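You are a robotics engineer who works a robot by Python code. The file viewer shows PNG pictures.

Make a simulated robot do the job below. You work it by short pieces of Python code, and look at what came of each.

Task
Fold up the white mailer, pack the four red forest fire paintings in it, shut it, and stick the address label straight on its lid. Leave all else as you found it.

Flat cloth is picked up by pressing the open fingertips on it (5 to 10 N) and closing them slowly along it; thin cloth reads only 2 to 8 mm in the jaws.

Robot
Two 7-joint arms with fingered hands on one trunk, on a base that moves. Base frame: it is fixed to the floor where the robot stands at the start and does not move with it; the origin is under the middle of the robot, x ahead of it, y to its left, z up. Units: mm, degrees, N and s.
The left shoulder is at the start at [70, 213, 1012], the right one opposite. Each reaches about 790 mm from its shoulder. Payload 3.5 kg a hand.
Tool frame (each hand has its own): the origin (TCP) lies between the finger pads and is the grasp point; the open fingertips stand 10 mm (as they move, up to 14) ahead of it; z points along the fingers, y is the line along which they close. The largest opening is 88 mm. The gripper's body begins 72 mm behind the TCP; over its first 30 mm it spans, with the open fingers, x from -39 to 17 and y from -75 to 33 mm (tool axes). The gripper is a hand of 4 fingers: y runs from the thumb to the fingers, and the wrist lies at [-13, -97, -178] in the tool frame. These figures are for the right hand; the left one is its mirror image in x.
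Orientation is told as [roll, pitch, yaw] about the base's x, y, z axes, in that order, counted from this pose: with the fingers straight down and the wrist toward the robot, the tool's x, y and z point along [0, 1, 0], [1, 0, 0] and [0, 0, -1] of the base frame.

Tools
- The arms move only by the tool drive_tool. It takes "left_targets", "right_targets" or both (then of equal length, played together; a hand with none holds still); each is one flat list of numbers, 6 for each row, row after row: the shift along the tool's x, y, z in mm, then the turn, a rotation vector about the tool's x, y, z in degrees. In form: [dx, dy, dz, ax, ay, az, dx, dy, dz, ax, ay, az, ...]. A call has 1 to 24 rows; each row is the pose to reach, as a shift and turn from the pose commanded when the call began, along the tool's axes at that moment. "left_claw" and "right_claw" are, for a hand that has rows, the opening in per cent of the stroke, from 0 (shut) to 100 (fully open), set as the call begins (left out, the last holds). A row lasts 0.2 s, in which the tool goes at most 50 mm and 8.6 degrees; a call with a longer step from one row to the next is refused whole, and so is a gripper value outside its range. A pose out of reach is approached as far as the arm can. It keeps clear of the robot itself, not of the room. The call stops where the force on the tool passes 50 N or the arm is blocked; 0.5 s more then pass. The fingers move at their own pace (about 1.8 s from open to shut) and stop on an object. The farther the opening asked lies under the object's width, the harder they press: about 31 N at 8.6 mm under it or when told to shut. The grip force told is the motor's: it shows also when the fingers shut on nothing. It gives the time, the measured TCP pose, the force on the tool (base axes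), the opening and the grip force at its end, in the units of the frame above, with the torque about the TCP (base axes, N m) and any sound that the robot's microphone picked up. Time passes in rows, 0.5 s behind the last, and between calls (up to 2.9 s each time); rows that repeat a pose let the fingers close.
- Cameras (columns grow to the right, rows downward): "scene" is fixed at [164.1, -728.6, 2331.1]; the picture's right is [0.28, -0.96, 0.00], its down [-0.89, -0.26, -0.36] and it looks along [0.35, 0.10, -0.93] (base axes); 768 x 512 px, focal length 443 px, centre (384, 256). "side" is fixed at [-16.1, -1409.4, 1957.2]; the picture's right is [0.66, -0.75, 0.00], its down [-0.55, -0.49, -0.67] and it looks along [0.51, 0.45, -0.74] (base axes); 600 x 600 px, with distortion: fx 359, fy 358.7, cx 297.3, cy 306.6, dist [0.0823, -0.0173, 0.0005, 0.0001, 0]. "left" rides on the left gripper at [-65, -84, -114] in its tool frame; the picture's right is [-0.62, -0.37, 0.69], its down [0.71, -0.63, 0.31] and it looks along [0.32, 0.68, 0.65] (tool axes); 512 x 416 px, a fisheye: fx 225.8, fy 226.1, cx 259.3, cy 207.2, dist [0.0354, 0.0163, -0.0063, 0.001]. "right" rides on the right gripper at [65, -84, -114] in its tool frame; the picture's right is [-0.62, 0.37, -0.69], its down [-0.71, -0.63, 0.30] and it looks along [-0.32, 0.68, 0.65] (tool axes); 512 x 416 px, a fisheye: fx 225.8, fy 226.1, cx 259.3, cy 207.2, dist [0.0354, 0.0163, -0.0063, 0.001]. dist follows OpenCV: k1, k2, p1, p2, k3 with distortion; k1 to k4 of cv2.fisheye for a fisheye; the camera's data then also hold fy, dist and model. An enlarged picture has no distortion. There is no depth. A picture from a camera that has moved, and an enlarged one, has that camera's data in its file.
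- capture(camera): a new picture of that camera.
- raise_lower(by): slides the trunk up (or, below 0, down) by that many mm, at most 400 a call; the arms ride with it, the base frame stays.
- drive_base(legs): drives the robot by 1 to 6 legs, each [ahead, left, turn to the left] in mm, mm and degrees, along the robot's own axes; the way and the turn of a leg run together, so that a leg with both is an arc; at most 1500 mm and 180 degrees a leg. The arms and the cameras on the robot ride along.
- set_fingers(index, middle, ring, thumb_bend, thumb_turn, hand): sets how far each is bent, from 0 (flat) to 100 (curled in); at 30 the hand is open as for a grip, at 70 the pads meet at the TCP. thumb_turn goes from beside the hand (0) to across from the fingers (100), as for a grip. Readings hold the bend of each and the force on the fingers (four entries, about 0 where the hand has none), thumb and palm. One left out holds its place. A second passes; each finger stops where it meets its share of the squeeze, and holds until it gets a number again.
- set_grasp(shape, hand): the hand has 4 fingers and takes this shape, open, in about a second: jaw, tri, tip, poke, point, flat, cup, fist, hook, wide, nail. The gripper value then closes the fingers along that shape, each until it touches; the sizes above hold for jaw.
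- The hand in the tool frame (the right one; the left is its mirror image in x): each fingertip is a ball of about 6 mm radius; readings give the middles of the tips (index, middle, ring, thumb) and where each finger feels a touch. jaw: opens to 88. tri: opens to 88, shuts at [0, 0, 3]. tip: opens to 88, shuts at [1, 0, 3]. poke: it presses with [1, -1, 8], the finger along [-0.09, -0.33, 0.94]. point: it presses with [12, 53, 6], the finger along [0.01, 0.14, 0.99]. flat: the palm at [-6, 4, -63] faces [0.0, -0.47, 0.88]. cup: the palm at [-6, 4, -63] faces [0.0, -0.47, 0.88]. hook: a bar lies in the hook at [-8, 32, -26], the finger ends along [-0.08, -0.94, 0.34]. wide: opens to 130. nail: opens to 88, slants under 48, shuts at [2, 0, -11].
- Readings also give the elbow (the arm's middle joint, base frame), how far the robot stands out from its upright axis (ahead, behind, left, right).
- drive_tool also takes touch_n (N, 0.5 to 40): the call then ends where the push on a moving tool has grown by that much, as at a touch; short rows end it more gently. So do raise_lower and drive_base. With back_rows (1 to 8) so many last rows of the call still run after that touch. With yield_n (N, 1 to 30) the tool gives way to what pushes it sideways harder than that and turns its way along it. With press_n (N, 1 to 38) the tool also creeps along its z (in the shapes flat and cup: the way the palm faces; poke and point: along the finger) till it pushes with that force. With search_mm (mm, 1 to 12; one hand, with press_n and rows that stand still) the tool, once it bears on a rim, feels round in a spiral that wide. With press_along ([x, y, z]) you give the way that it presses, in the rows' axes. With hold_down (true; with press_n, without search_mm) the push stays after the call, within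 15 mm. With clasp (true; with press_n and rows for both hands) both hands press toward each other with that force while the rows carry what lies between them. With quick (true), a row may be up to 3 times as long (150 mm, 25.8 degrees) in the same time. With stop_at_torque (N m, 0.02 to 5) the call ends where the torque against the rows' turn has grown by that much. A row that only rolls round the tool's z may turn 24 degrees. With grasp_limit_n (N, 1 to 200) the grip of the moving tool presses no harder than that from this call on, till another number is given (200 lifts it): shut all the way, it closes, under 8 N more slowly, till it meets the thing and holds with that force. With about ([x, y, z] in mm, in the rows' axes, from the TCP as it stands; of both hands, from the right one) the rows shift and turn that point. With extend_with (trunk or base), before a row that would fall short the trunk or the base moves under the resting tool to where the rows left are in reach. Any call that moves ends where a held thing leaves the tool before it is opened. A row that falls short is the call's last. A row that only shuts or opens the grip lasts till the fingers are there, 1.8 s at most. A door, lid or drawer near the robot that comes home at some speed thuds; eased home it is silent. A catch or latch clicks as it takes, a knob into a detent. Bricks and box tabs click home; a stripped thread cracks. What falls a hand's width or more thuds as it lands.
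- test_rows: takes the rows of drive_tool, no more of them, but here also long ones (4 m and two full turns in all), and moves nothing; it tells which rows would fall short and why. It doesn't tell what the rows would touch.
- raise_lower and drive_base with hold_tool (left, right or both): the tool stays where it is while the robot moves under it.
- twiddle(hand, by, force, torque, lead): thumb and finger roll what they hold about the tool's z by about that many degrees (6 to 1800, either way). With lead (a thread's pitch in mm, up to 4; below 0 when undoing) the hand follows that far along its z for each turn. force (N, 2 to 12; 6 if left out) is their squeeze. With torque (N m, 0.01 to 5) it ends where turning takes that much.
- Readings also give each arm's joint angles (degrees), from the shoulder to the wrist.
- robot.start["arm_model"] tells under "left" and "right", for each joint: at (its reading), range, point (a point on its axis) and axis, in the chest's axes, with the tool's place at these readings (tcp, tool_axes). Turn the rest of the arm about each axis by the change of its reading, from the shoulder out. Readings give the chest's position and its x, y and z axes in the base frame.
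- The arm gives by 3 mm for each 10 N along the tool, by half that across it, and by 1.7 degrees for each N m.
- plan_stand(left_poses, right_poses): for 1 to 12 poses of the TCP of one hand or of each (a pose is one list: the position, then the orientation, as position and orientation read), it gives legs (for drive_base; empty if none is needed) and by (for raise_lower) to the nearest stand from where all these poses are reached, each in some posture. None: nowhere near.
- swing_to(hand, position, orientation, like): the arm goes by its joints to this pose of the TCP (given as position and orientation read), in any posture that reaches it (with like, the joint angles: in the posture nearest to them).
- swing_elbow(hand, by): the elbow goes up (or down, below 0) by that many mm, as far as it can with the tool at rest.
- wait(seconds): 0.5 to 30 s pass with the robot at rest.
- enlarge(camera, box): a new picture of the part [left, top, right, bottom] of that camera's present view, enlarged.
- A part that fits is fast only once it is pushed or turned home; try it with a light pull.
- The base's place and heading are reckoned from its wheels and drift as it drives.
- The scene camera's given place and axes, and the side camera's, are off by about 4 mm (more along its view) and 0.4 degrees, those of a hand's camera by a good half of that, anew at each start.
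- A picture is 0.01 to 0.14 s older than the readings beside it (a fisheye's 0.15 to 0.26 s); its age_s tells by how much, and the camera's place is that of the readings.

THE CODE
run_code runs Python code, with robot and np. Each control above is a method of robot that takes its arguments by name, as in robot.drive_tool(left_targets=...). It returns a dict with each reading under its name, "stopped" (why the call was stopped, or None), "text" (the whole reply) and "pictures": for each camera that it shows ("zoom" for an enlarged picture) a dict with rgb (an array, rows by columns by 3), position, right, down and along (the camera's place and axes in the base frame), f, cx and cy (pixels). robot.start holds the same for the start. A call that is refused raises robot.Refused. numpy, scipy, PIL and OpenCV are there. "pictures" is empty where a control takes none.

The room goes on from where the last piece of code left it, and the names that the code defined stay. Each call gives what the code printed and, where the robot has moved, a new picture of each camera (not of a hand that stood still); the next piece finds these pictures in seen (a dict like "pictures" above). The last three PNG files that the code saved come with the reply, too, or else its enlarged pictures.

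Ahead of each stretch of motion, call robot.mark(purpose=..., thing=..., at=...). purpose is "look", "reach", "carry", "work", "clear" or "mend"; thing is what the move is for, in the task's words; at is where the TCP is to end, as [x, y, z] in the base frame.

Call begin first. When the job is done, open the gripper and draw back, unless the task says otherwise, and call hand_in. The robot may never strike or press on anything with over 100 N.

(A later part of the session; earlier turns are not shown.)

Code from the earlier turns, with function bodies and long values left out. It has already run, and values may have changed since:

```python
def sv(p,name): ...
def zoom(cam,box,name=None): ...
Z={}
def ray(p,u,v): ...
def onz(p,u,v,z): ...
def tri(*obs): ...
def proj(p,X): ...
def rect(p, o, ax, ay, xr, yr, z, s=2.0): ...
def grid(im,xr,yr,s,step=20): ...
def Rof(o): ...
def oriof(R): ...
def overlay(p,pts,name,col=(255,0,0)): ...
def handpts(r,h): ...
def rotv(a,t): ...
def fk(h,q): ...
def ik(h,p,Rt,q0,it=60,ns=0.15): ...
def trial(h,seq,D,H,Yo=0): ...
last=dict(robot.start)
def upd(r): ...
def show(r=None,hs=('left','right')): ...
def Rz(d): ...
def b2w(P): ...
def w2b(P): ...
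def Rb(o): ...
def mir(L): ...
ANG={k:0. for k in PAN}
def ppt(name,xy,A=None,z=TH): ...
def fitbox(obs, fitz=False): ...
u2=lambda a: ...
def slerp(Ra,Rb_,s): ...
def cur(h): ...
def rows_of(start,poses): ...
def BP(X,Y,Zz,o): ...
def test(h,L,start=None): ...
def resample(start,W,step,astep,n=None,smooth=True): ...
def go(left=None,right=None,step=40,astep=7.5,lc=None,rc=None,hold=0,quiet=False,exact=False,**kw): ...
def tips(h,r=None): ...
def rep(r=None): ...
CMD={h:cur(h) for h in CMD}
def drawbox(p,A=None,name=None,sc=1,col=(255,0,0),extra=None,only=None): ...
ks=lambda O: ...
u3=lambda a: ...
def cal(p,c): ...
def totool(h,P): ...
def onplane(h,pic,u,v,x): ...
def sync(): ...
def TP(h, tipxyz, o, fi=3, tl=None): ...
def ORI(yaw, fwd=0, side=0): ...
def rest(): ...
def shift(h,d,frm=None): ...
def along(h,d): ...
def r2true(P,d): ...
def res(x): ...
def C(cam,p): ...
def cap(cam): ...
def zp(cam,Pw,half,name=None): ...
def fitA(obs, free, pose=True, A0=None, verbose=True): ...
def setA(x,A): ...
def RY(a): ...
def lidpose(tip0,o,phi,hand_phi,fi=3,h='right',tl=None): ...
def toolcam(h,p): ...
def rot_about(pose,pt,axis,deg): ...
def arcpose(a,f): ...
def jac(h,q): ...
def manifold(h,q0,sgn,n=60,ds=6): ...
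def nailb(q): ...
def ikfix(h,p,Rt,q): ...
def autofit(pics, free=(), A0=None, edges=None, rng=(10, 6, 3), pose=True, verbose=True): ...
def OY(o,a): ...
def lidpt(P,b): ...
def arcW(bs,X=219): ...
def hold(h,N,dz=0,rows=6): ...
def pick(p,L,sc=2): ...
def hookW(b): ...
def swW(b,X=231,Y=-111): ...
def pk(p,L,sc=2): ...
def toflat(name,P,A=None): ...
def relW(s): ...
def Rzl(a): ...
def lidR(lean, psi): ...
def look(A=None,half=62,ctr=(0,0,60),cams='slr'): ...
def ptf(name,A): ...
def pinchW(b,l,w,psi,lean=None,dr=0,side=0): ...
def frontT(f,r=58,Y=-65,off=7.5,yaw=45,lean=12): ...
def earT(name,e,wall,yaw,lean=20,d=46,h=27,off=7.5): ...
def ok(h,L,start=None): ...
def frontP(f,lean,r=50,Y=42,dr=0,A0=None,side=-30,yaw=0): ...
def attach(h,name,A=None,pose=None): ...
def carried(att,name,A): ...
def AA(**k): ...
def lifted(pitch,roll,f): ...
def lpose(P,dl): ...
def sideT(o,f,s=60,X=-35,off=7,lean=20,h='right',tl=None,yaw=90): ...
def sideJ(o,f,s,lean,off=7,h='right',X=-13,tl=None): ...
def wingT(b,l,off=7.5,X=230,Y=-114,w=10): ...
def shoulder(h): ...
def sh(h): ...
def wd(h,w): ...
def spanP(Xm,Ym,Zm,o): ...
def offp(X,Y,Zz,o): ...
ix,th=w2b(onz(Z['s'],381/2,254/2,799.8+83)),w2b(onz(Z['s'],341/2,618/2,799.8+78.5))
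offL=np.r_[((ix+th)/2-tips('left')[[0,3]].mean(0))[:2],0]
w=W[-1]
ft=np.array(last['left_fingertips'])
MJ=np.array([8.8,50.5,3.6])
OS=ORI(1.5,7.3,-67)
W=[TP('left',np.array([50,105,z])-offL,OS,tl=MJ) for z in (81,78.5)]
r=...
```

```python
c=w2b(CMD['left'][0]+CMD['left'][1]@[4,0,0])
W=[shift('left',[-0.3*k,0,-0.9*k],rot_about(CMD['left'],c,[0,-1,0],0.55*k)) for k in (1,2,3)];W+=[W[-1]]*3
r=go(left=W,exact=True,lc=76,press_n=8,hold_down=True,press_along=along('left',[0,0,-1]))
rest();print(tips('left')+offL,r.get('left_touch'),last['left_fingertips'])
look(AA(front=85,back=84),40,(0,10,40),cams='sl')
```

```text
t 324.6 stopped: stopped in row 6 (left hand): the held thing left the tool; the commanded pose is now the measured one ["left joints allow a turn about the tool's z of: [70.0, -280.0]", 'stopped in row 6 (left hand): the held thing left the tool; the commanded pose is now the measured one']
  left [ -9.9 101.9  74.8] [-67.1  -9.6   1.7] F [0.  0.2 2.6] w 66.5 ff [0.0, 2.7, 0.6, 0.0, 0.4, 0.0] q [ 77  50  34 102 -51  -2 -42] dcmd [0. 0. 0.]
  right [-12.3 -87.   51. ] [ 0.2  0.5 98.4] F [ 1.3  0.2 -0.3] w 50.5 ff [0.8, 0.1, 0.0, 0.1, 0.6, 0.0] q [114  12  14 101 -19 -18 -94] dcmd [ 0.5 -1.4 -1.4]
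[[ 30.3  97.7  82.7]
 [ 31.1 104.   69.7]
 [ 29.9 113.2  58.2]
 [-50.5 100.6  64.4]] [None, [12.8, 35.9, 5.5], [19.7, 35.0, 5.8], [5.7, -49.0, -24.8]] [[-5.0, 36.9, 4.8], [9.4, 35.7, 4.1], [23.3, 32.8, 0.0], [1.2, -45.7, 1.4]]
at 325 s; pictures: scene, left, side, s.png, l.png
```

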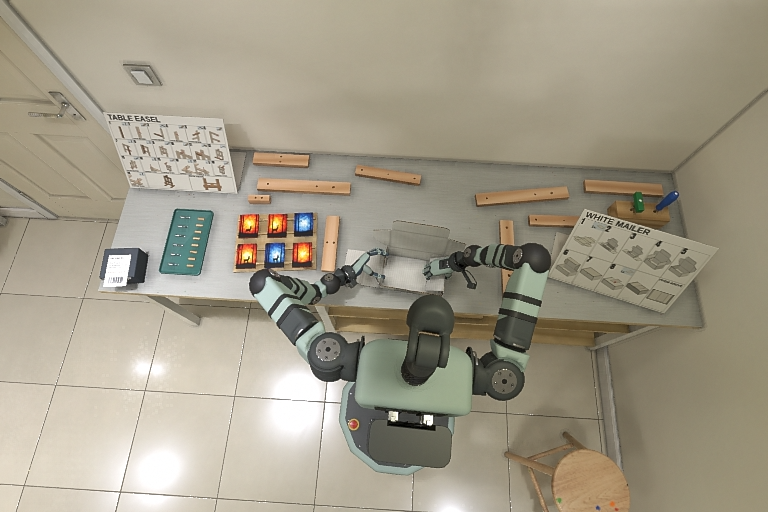

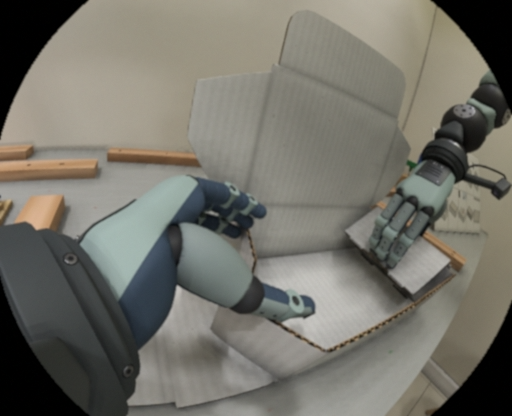

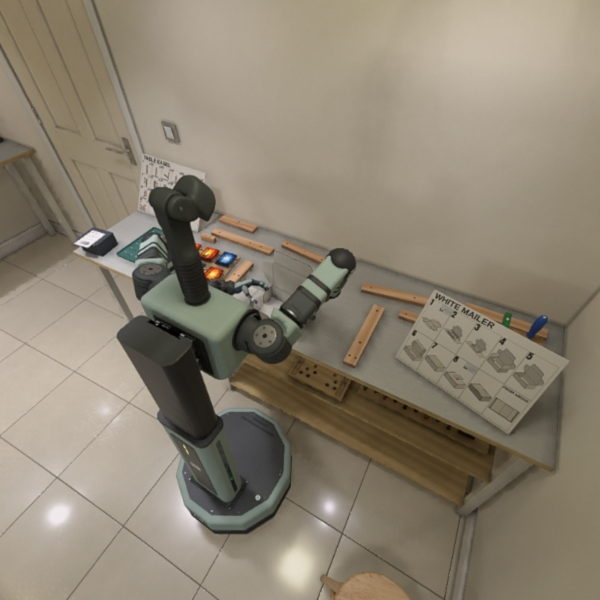

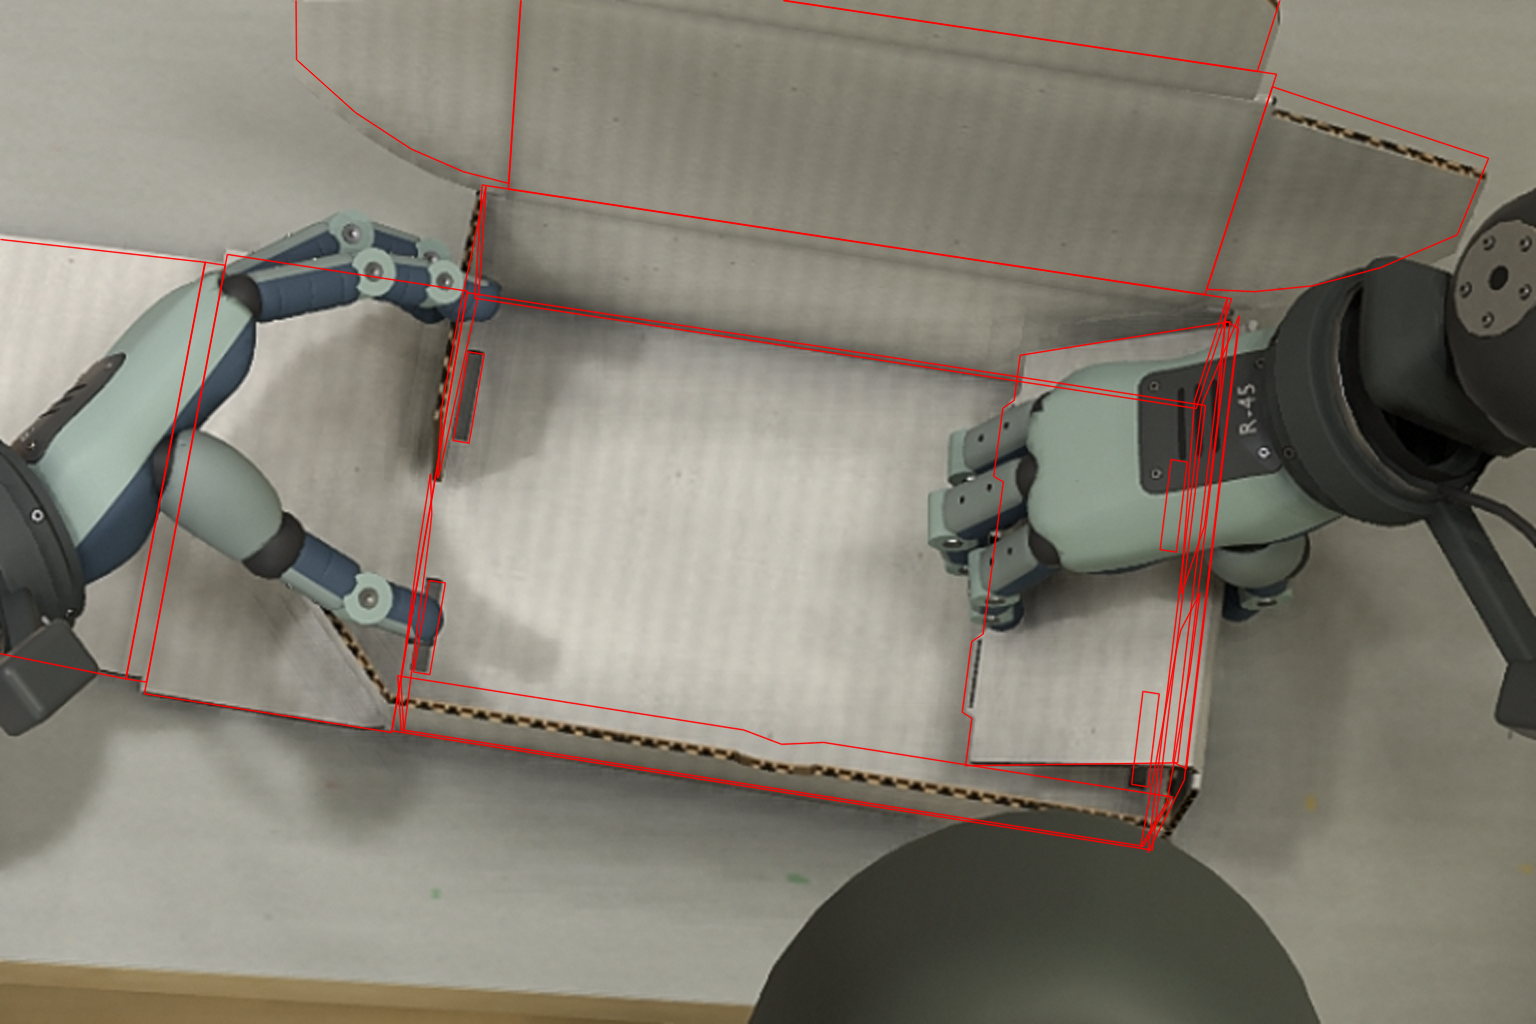

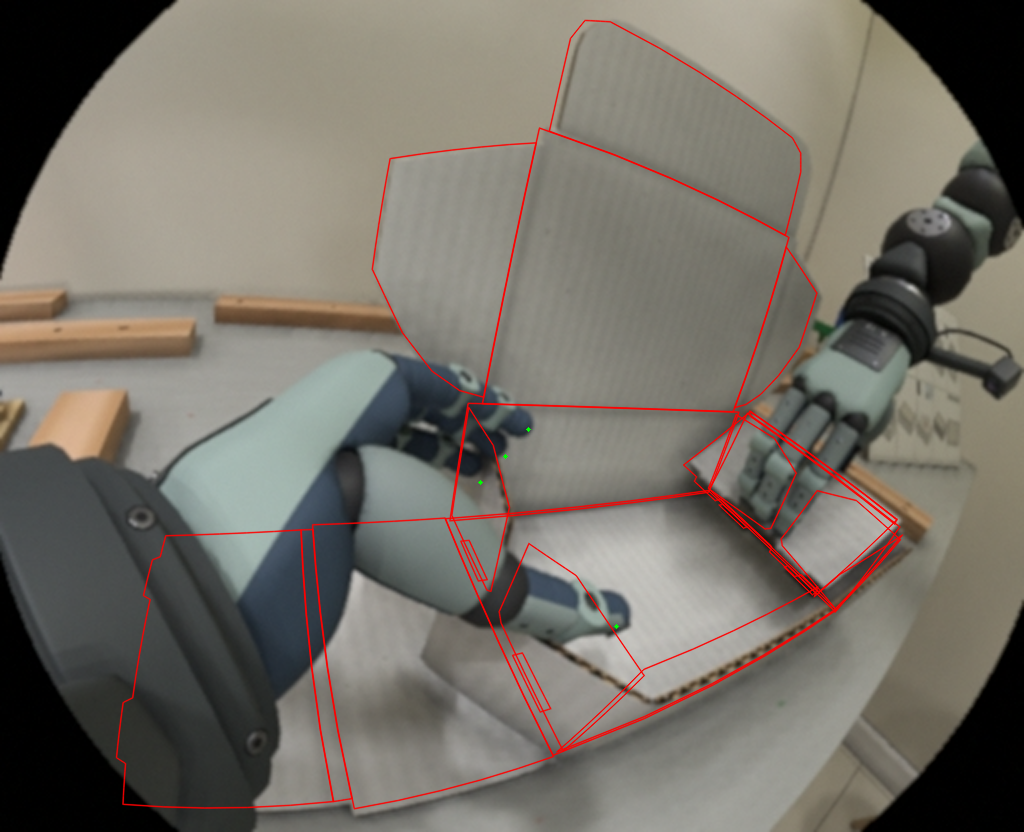

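```python
W=[offp(-5,104,86,ORI(1,5,-67)),offp(-14,116,92,ORI(-3,3,-67))]
assert ok('left',W)
robot.mark(purpose='mend',thing='front wall and back left ear of the mailer',at=W[-1][0].tolist())
r=go(left=W,step=12,astep=4,quiet=True)
r=upd(robot.set_fingers(index=20,middle=20,ring=19,thumb_bend=0,thumb_turn=100,hand='left'))
rest();print(tips('left')+offL,last['left_fingertips'],last['left_bend'])
look(None,40,(0,10,40),cams='sl')
```

```text
[[ 49.6 113.3  99.7]
 [ 52.5 116.   84.3]
 [ 53.  127.3  71.5]
 [-77.1 124.   91.1]] [[-6.7, 61.4, -2.7], [8.6, 63.5, 0.9], [24.9, 62.8, -4.4], [-2.4, -65.9, -6.1]] [20.0, 20.0, 19.0, 0.0, 100.0]
at 328 s; pictures: scene, right, left, side, s.png, l.png
```

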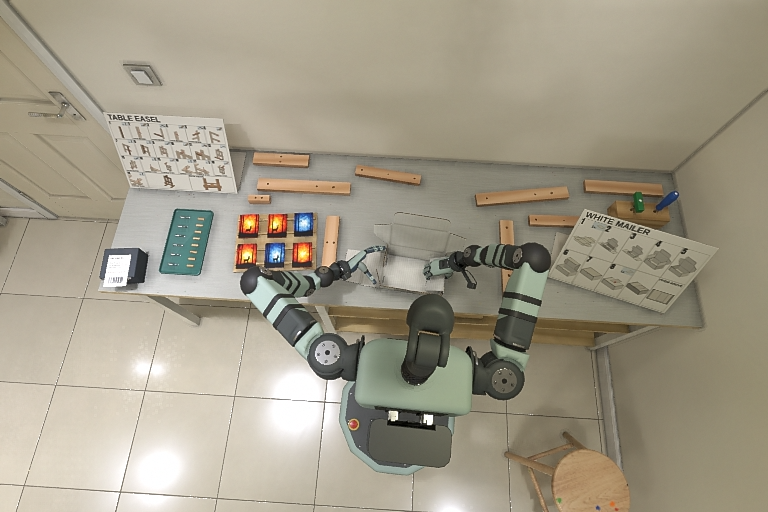

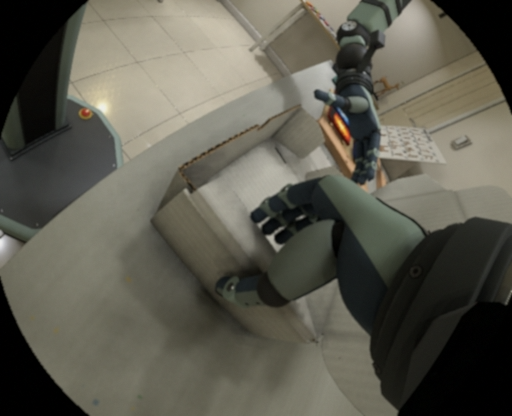

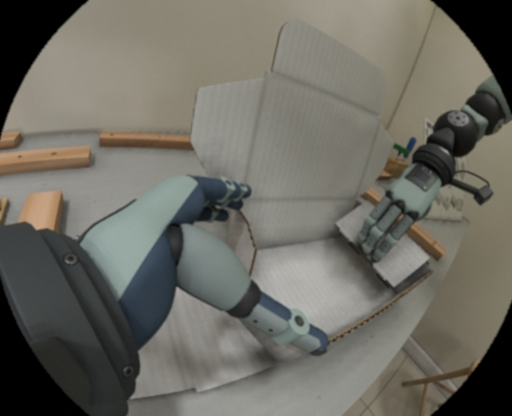

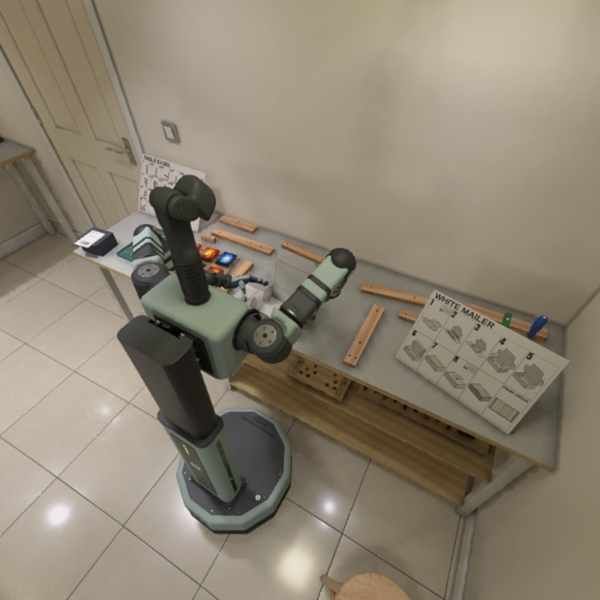

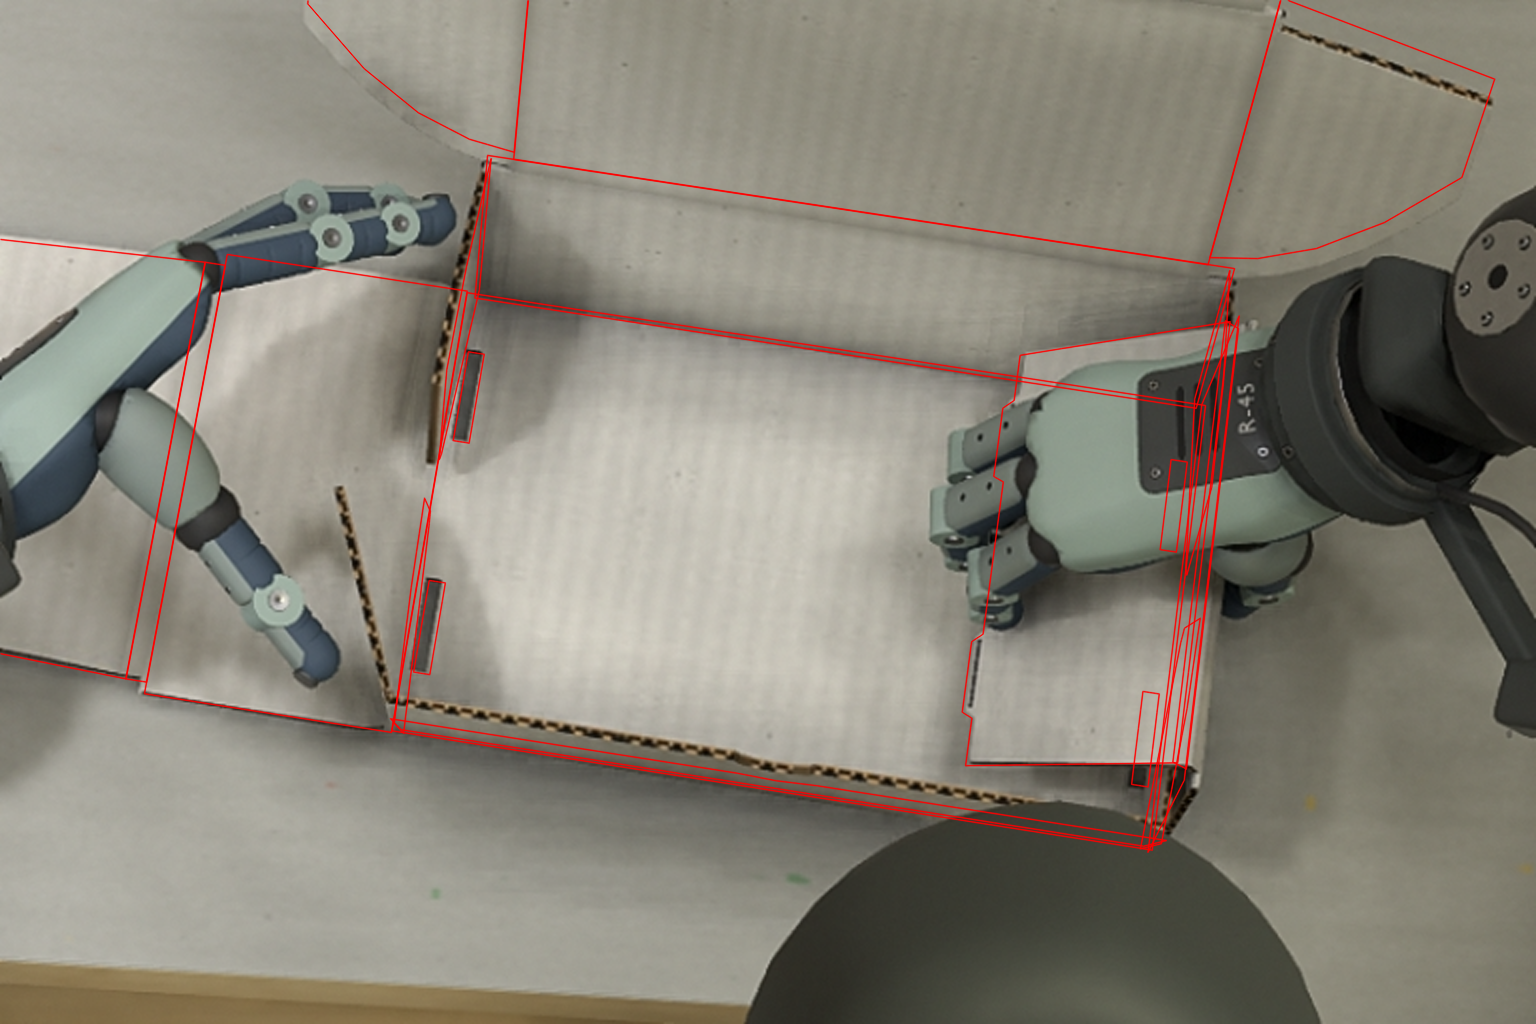

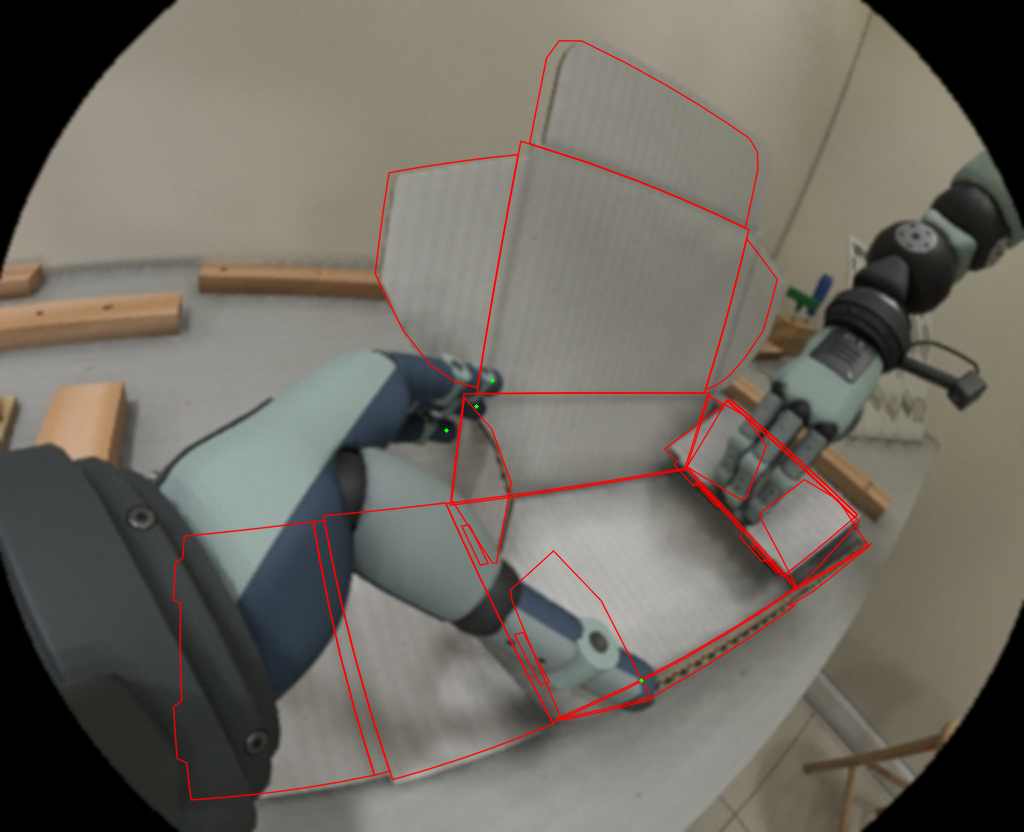

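```python
ANG.update(front=79,back=78,feL=69)
ix,th=w2b(onz(Z['s'],436/2,217/2,799.8+99.7)),w2b(onz(Z['s'],318/2,660/2,799.8+91));print(ix,th,tips('left')[[0,3]])
ft=np.array(last['left_fingertips']);M2=np.array([8.6,63.5,0.4])
OS=ORI(0.5,15,-67)
W=[TP('left',np.array(P)-offL,o,tl=M2) for P,o in [([43,115,85],ORI(-4,9,-67)),([41,112,83],ORI(-3,14.5,-67)),([41,106,80],OS),([41,106,78],OS)]]
for w in W: print([w2b(w[0]+w[1]@t)+offL for t in ft[1:]])
assert ok('left',W)
robot.mark(purpose='work',thing='front and back walls of the mailer (stand them upright)',at=W[-1][0].tolist())
r=go(left=W,step=9,astep=4,quiet=True)
r=go(left=[shift('left',[0,0,-1.0*min(k+1,3)]) for k in range(5)],exact=True,press_n=4,hold_down=True,press_along=along('left',[0,0,-1]))
rest();print(tips('left')+offL,r.get('left_touch'))
look(None,40,(0,10,40),cams='sl')
```

```text
[ 49.  114.1  99.7] [-78.1 125.3  91. ] [[ 45.5 113.   99.7]
 [-81.2 123.7  91.1]]
[array([ 43. , 114.5,  84.8]), array([ 45.1, 125.7,  71.9]), array([-86.4, 125.7,  77.3])]
[array([ 41. , 111.5,  82.8]), array([ 44.2, 122.6,  70.1]), array([-87.2, 120.4,  62.9])]
[array([ 41.1, 105.5,  79.8]), array([ 43.6, 116.8,  67.1]), array([-87.3, 106.6,  58.7])]
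[array([ 41.1, 105.5,  77.8]), array([ 43.6, 116.8,  65.1]), array([-87.3, 106.6,  56.7])]
t 330.8 stopped: None ["left joints allow a turn about the tool's z of: [70.0, -280.0]"]
  left [-28.  101.2  65.2] [-67.8 -15.6   0.3] F [-1.7  1.6  5.5] w 111.8 ff [0.1, 5.8, 0.1, 0.1, 0.0, 0.0] q [ 71  50  34 100 -59  -6 -49] dcmd [0. 0. 0.]
  right [-12.5 -87.   51.1] [ 0.1  0.5 98.4] F [ 0.3 -0.2  0.8] w 51.7 ff [1.0, 0.1, 0.0, 0.0, 0.6, 0.0] q [113  12  14 101 -19 -18 -94] dcmd [ 0.  -1.4 -1.1]
[[ 34.9 102.7  89.1]
 [ 42.9 105.9  72.6]
 [ 43.9 116.4  62. ]
 [-86.4 106.8  50.5]] [None, [14.9, 62.6, 2.4], None, None]
at 331 s; pictures: scene, left, side, s.png, l.png
```

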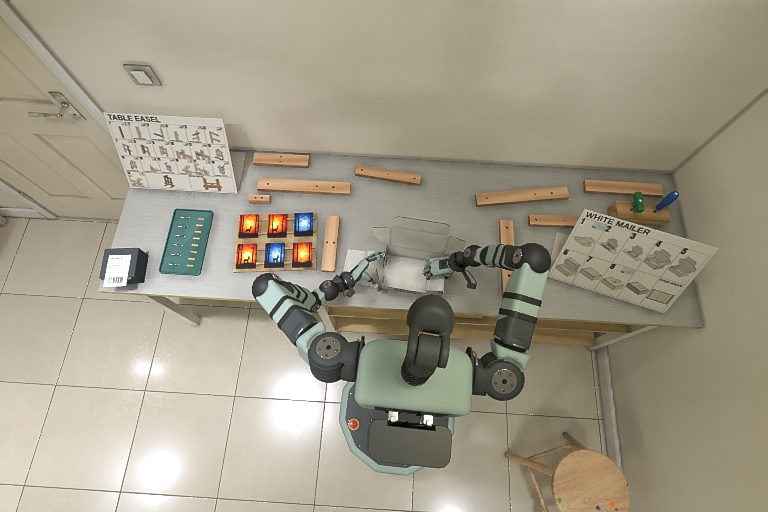

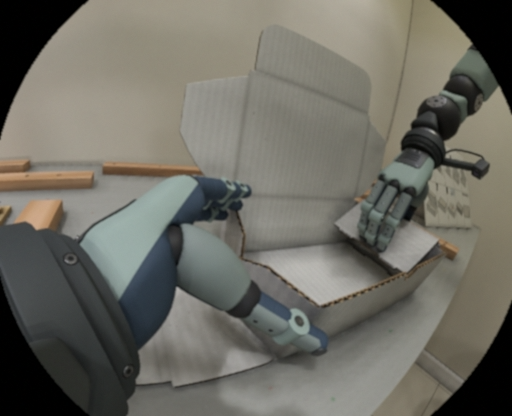

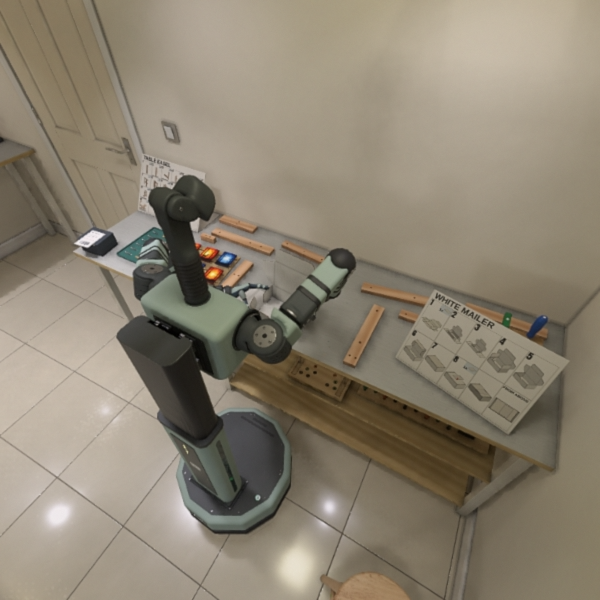

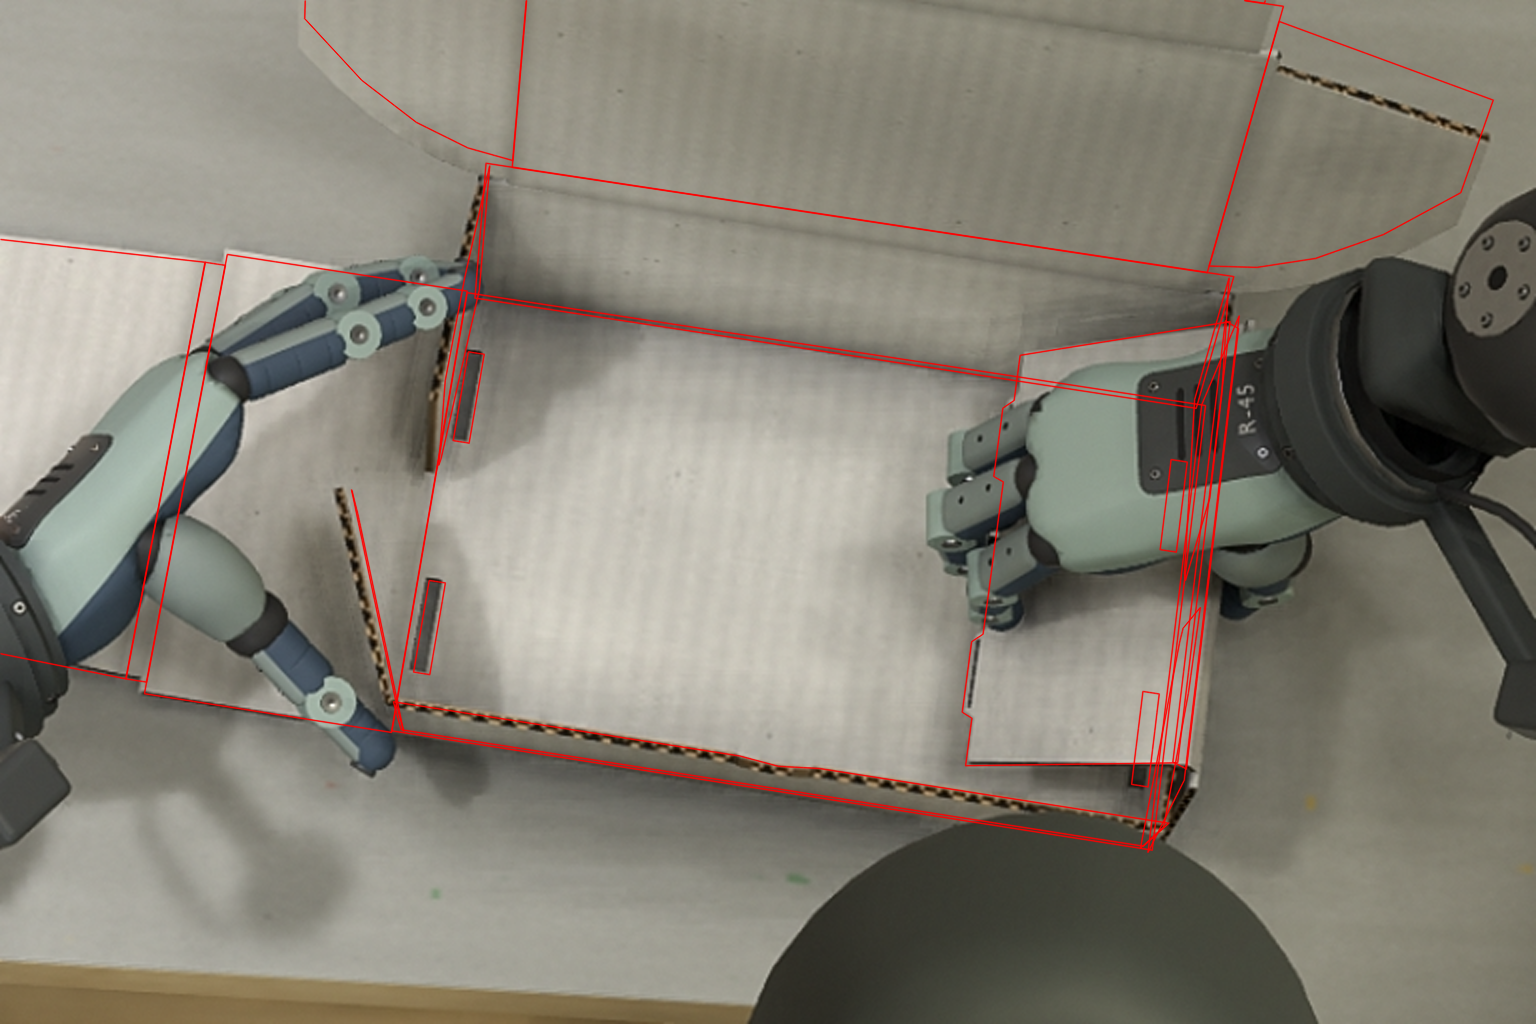

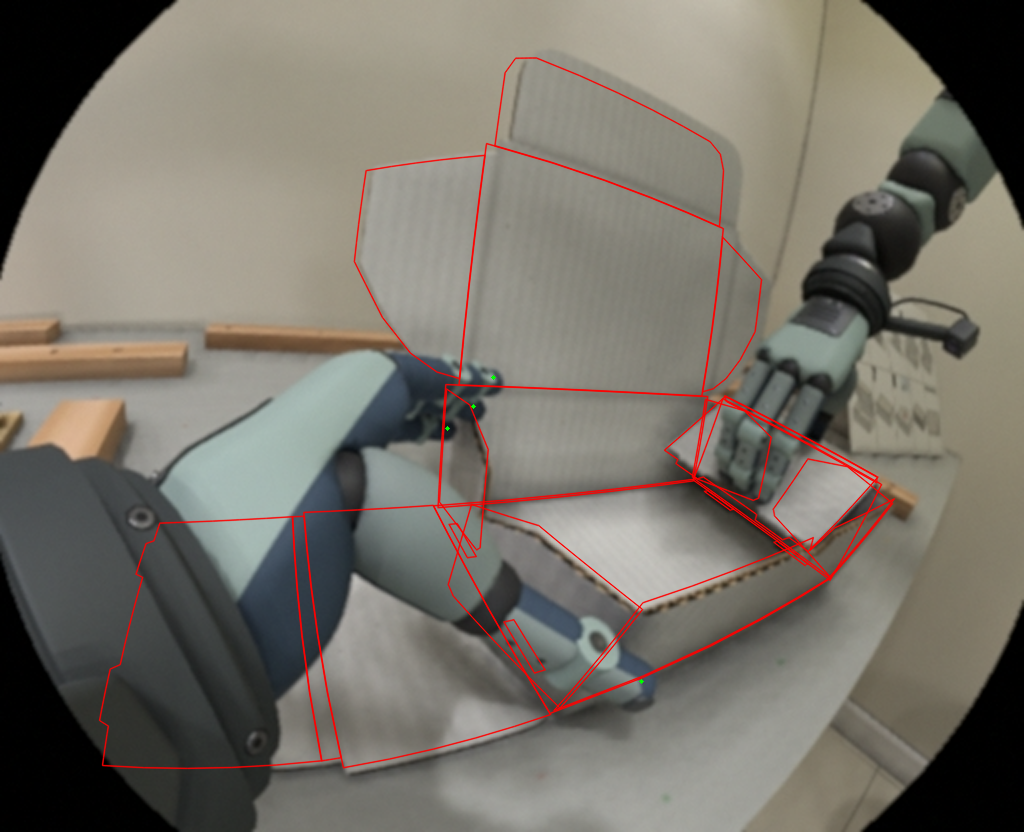

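```python
r=upd(robot.set_fingers(index=26,middle=27,ring=27,thumb_bend=25,hand='left'));rep(r)
rest();print(tips('left')+offL,last['left_bend'],last['left_fingertips'],r.get('left_touch'))
look(AA(front=88,back=88),40,(0,10,40),cams='sl')
```

```text
t 333.2 stopped: None []
  left [-28.1 102.2  64.5] [-67.3 -14.9   0.3] F [0.9 0.3 0.3] w 92.4 ff [0.0, 0.1, 0.1, 0.0, 0.0, 0.1] q [ 72  50  34 100 -58  -6 -49] dcmd [-1.8  0.2 -0.9]
  right [-12.2 -87.1  50.8] [ 0.2  0.5 98.4] F [ 0.2 -0.3  1. ] w 50.2 ff [0.8, 0.1, 0.0, 0.0, 0.8, 0.0] q [113  12  14 101 -19 -18 -94] dcmd [ 0.7 -1.4 -1.6]
[[ 28.9 100.7  80.8]
 [ 28.4 102.9  66. ]
 [ 35.6 112.8  57.9]
 [-74.5 103.1  49.1]] [27.0, 30.0, 27.0, 22.0, 97.0] [[-4.9, 53.5, 1.1], [9.1, 49.2, 4.6], [21.9, 54.1, -0.8], [-0.2, -54.5, -0.3]] None
at 333 s; pictures: scene, left, side, s.png, l.png
```

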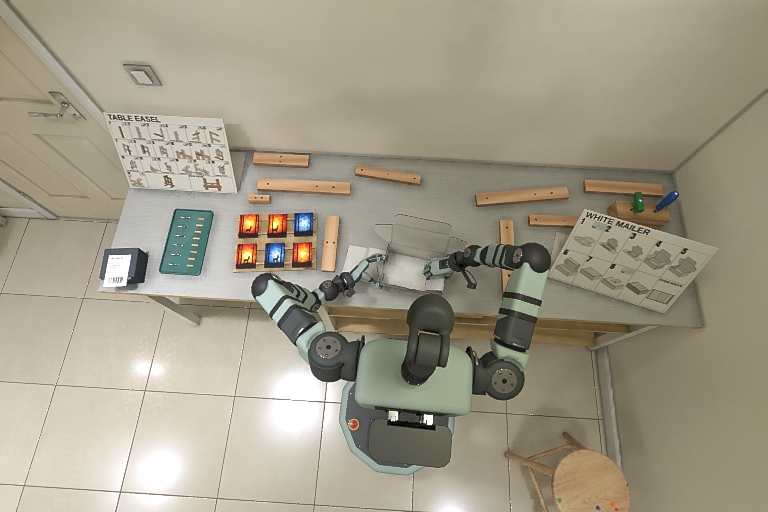

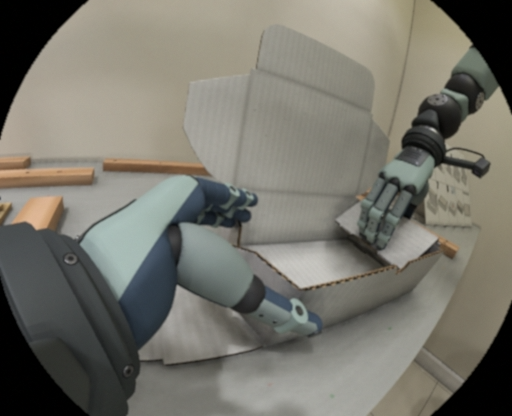

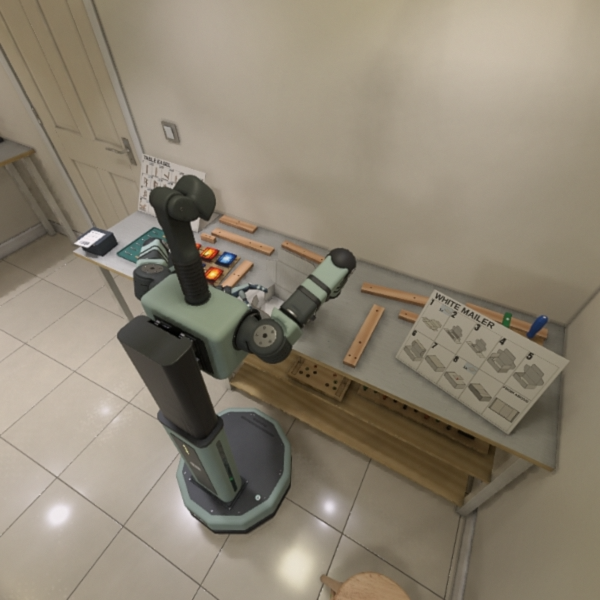

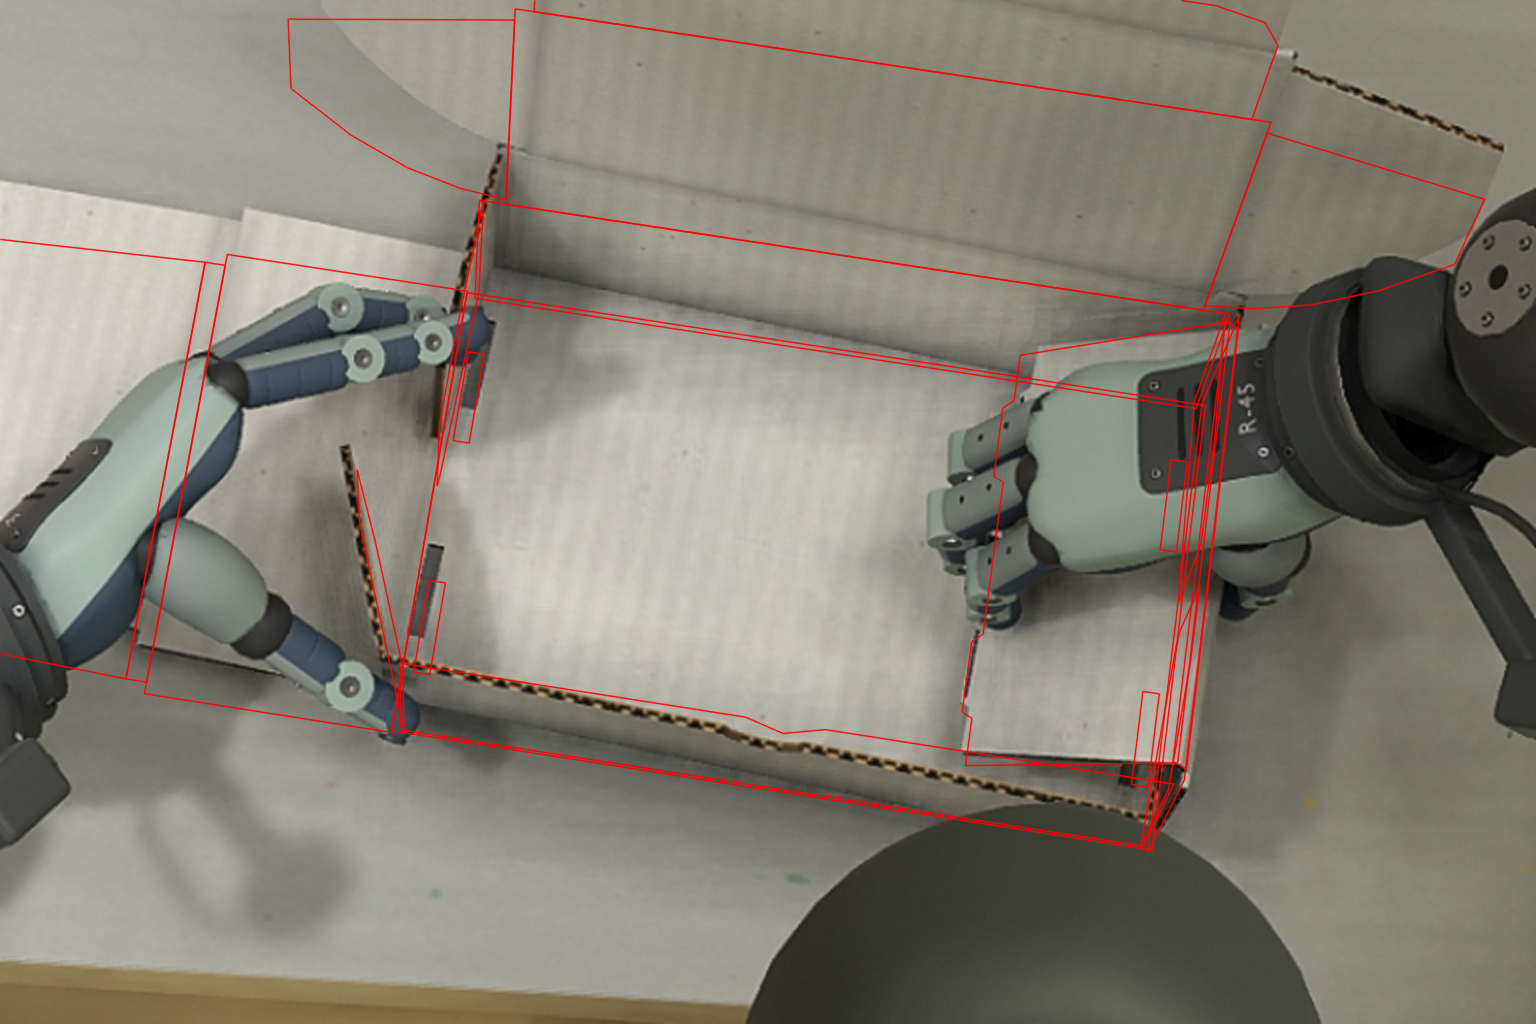

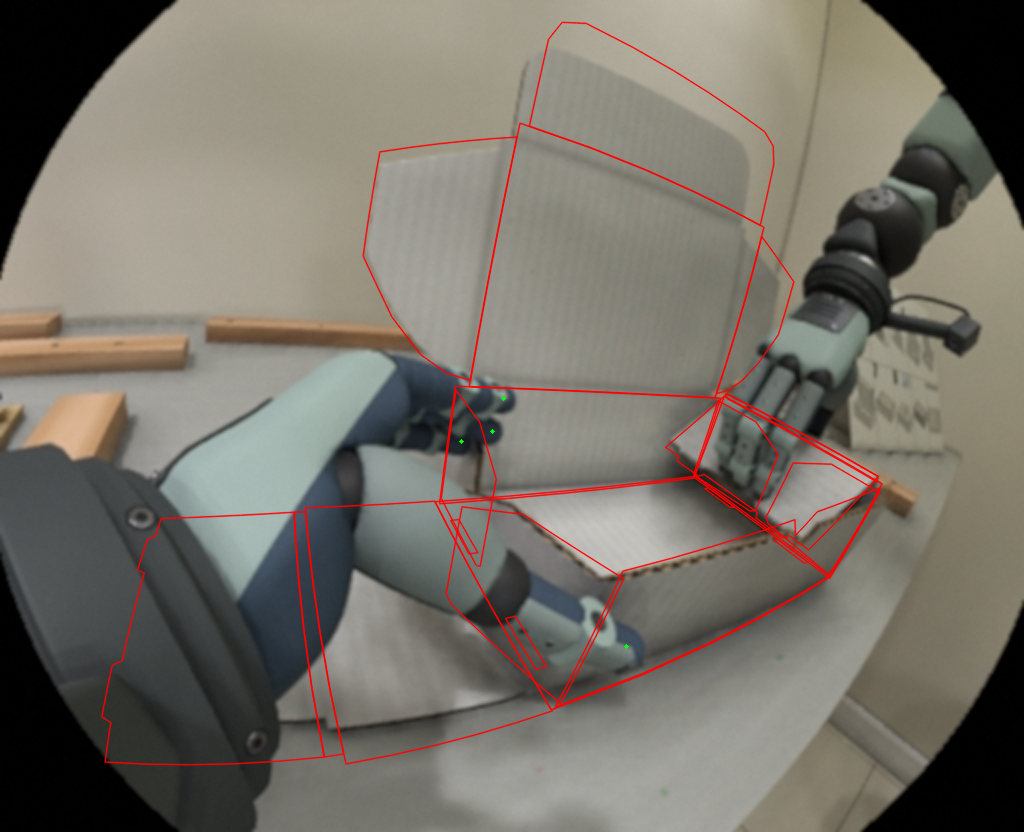

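```python
obs=pk(Z['s'],[(426,591,'bottom',(-35.2,102)),(245,209,'outL',(67.5,177.9)),(137,645,'outL',(-67.5,177.9)),(502,146,'back',(135.5,105)),(384,659,'front',(-135.5,105)),(773,746,'front',(-125.2,0)),(1245,298,'back',(135.5,-105)),(1502,149,'wingR',(238,-157.2)),(1039,346,'inR',(61.1,-251.4)),(963,752,'inR',(-61.1,-251.4)),(1186,787,'outR',(-67.5,-177.9)),(345,447,'feL',(-117.3,167.6)),(436,436,'beL',(72.9,167.6))])
obs+=pk(Z['l'],[(607,578,'front',(-135.5,105)),(380,157,'wingL',(238,157.2)),(329,729,'outL',(-67.5,177.9))])
x,A1=fitA(obs,['front','back','lid','outR','inR','feL','beL'],A0=ANG,pose=True)
setA(x,A1);rest();print(tips('left')+offL,tips('right'))
print(ppt('beL',[[132,105+30],[131.1,142]]))
```

```text
pose [ 707.1 -710.3    3.4] angles {'front': 79.8, 'back': 82.0, 'lid': 1.4, 'outR': 85.2, 'inR': 81.7, 'feL': 66.7, 'beL': 85.7} 
res [ 0.4  0.5  0.5  1.   1.  -0.2 -0.   0.2  0.1  0.2 -2.1 -0.6 -0.3 -0.6  0.5  0.6  0.1 -0.  -0.2  0.2  0.3 -0.7  0.1  0.9 -0.2  0.7  0.3 -0.7 -0.9  3.4 -1.2 -1.2]
[[ 19.  101.4  81. ]
 [ 18.4 103.6  66.1]
 [ 25.1 113.9  58. ]
 [-84.3  98.5  49.2]] [[ -24.6  -56.5   48.9]
 [ -10.6  -54.    48.8]
 [   2.7  -50.8   51.5]
 [  -7.2 -117.9   51.1]]
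[[ 46.3 106.2  69.5]
 [ 39.3 106.7  69.6]]
at 333 s; pictures: none, as the robot has not moved
```

```python
c=tips('left')[3]
W=[shift('left',[1,4,2],rot_about(CMD['left'],c,[0,-1,0],5.5))]
robot.mark(purpose='mend',thing='back left ear of the mailer',at=W[-1][0].tolist())
assert ok('left',W)
r=go(left=W,step=9,astep=3,quiet=True)
r=upd(robot.set_fingers(index=17,middle=17,ring=16,thumb_bend=0,thumb_turn=100,hand='left'));rest()
ft=np.array(last['left_fingertips']);print(ft);M2=ft[1].copy()
OS=ORI(1,15,-67)
W=[TP('left',np.array(P)-offL,o,tl=M2) for P,o in [([42,107,84],ORI(1,17,-67)),([47,106,80],OS),([47,106,77],OS)]]
for w in W: print([w2b(w[0]+w[1]@t)+offL for t in ft[1:]])
assert ok('left',W)
robot.mark(purpose='work',thing='back wall of the mailer (stand it upright)',at=W[-1][0].tolist())
r=go(left=W,step=9,astep=4,quiet=True)
r=go(left=[shift('left',[0,0,-1.2*min(k+1,3)]) for k in range(4)],exact=True,press_n=6,hold_down=True,press_along=along('left',[0,0,-1]))
rest();print(tips('left')+offL,r.get('left_touch'))
look(None,40,(0,10,40),cams='sl')
```

```text
[[ -7.4  63.8  -5.5]
 [  8.8  68.2  -0.5]
 [ 24.8  66.3  -7.3]
 [ -2.4 -63.7  -4.9]]
[array([ 42., 107.,  84.]), array([ 43.5, 119.5,  71.9]), array([-87.6, 104.4,  56.9])]
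[array([ 47., 106.,  80.]), array([ 48.1, 118.5,  67.8]), array([-83.5, 103.4,  57.5])]
[array([ 47., 106.,  77.]), array([ 48.1, 118.5,  64.8]), array([-83.5, 103.4,  54.5])]
t 337.7 stopped: None ["left joints allow a turn about the tool's z of: [50.0, -290.0]"]
  left [-25.7  98.8  62.9] [-67.3 -16.3   1.1] F [-1.3  0.4  8.7] w 114.1 ff [0.0, 8.7, 0.0, 0.0, 0.1, 0.0] q [ 71  48  35  95 -58  -8 -46] dcmd [0. 0. 0.]
  right [-12.7 -88.3  51.1] [  0.1   0.5 101.4] F [0.3 0.3 1.3] w 53.2 ff [0.9, 0.0, 0.0, 0.1, 0.8, 0.1] q [113  12  14 101 -19 -18 -94] dcmd [ 0.  -1.5 -1.3]
[[ 39.4 102.6  88.3]
 [ 46.1 104.   71.2]
 [ 49.6 116.9  61.2]
 [-82.  101.6  46.8]] [None, [13.3, 65.4, 0.5], None, None]
at 339 s; pictures: scene, left, side, s.png, l.png
```

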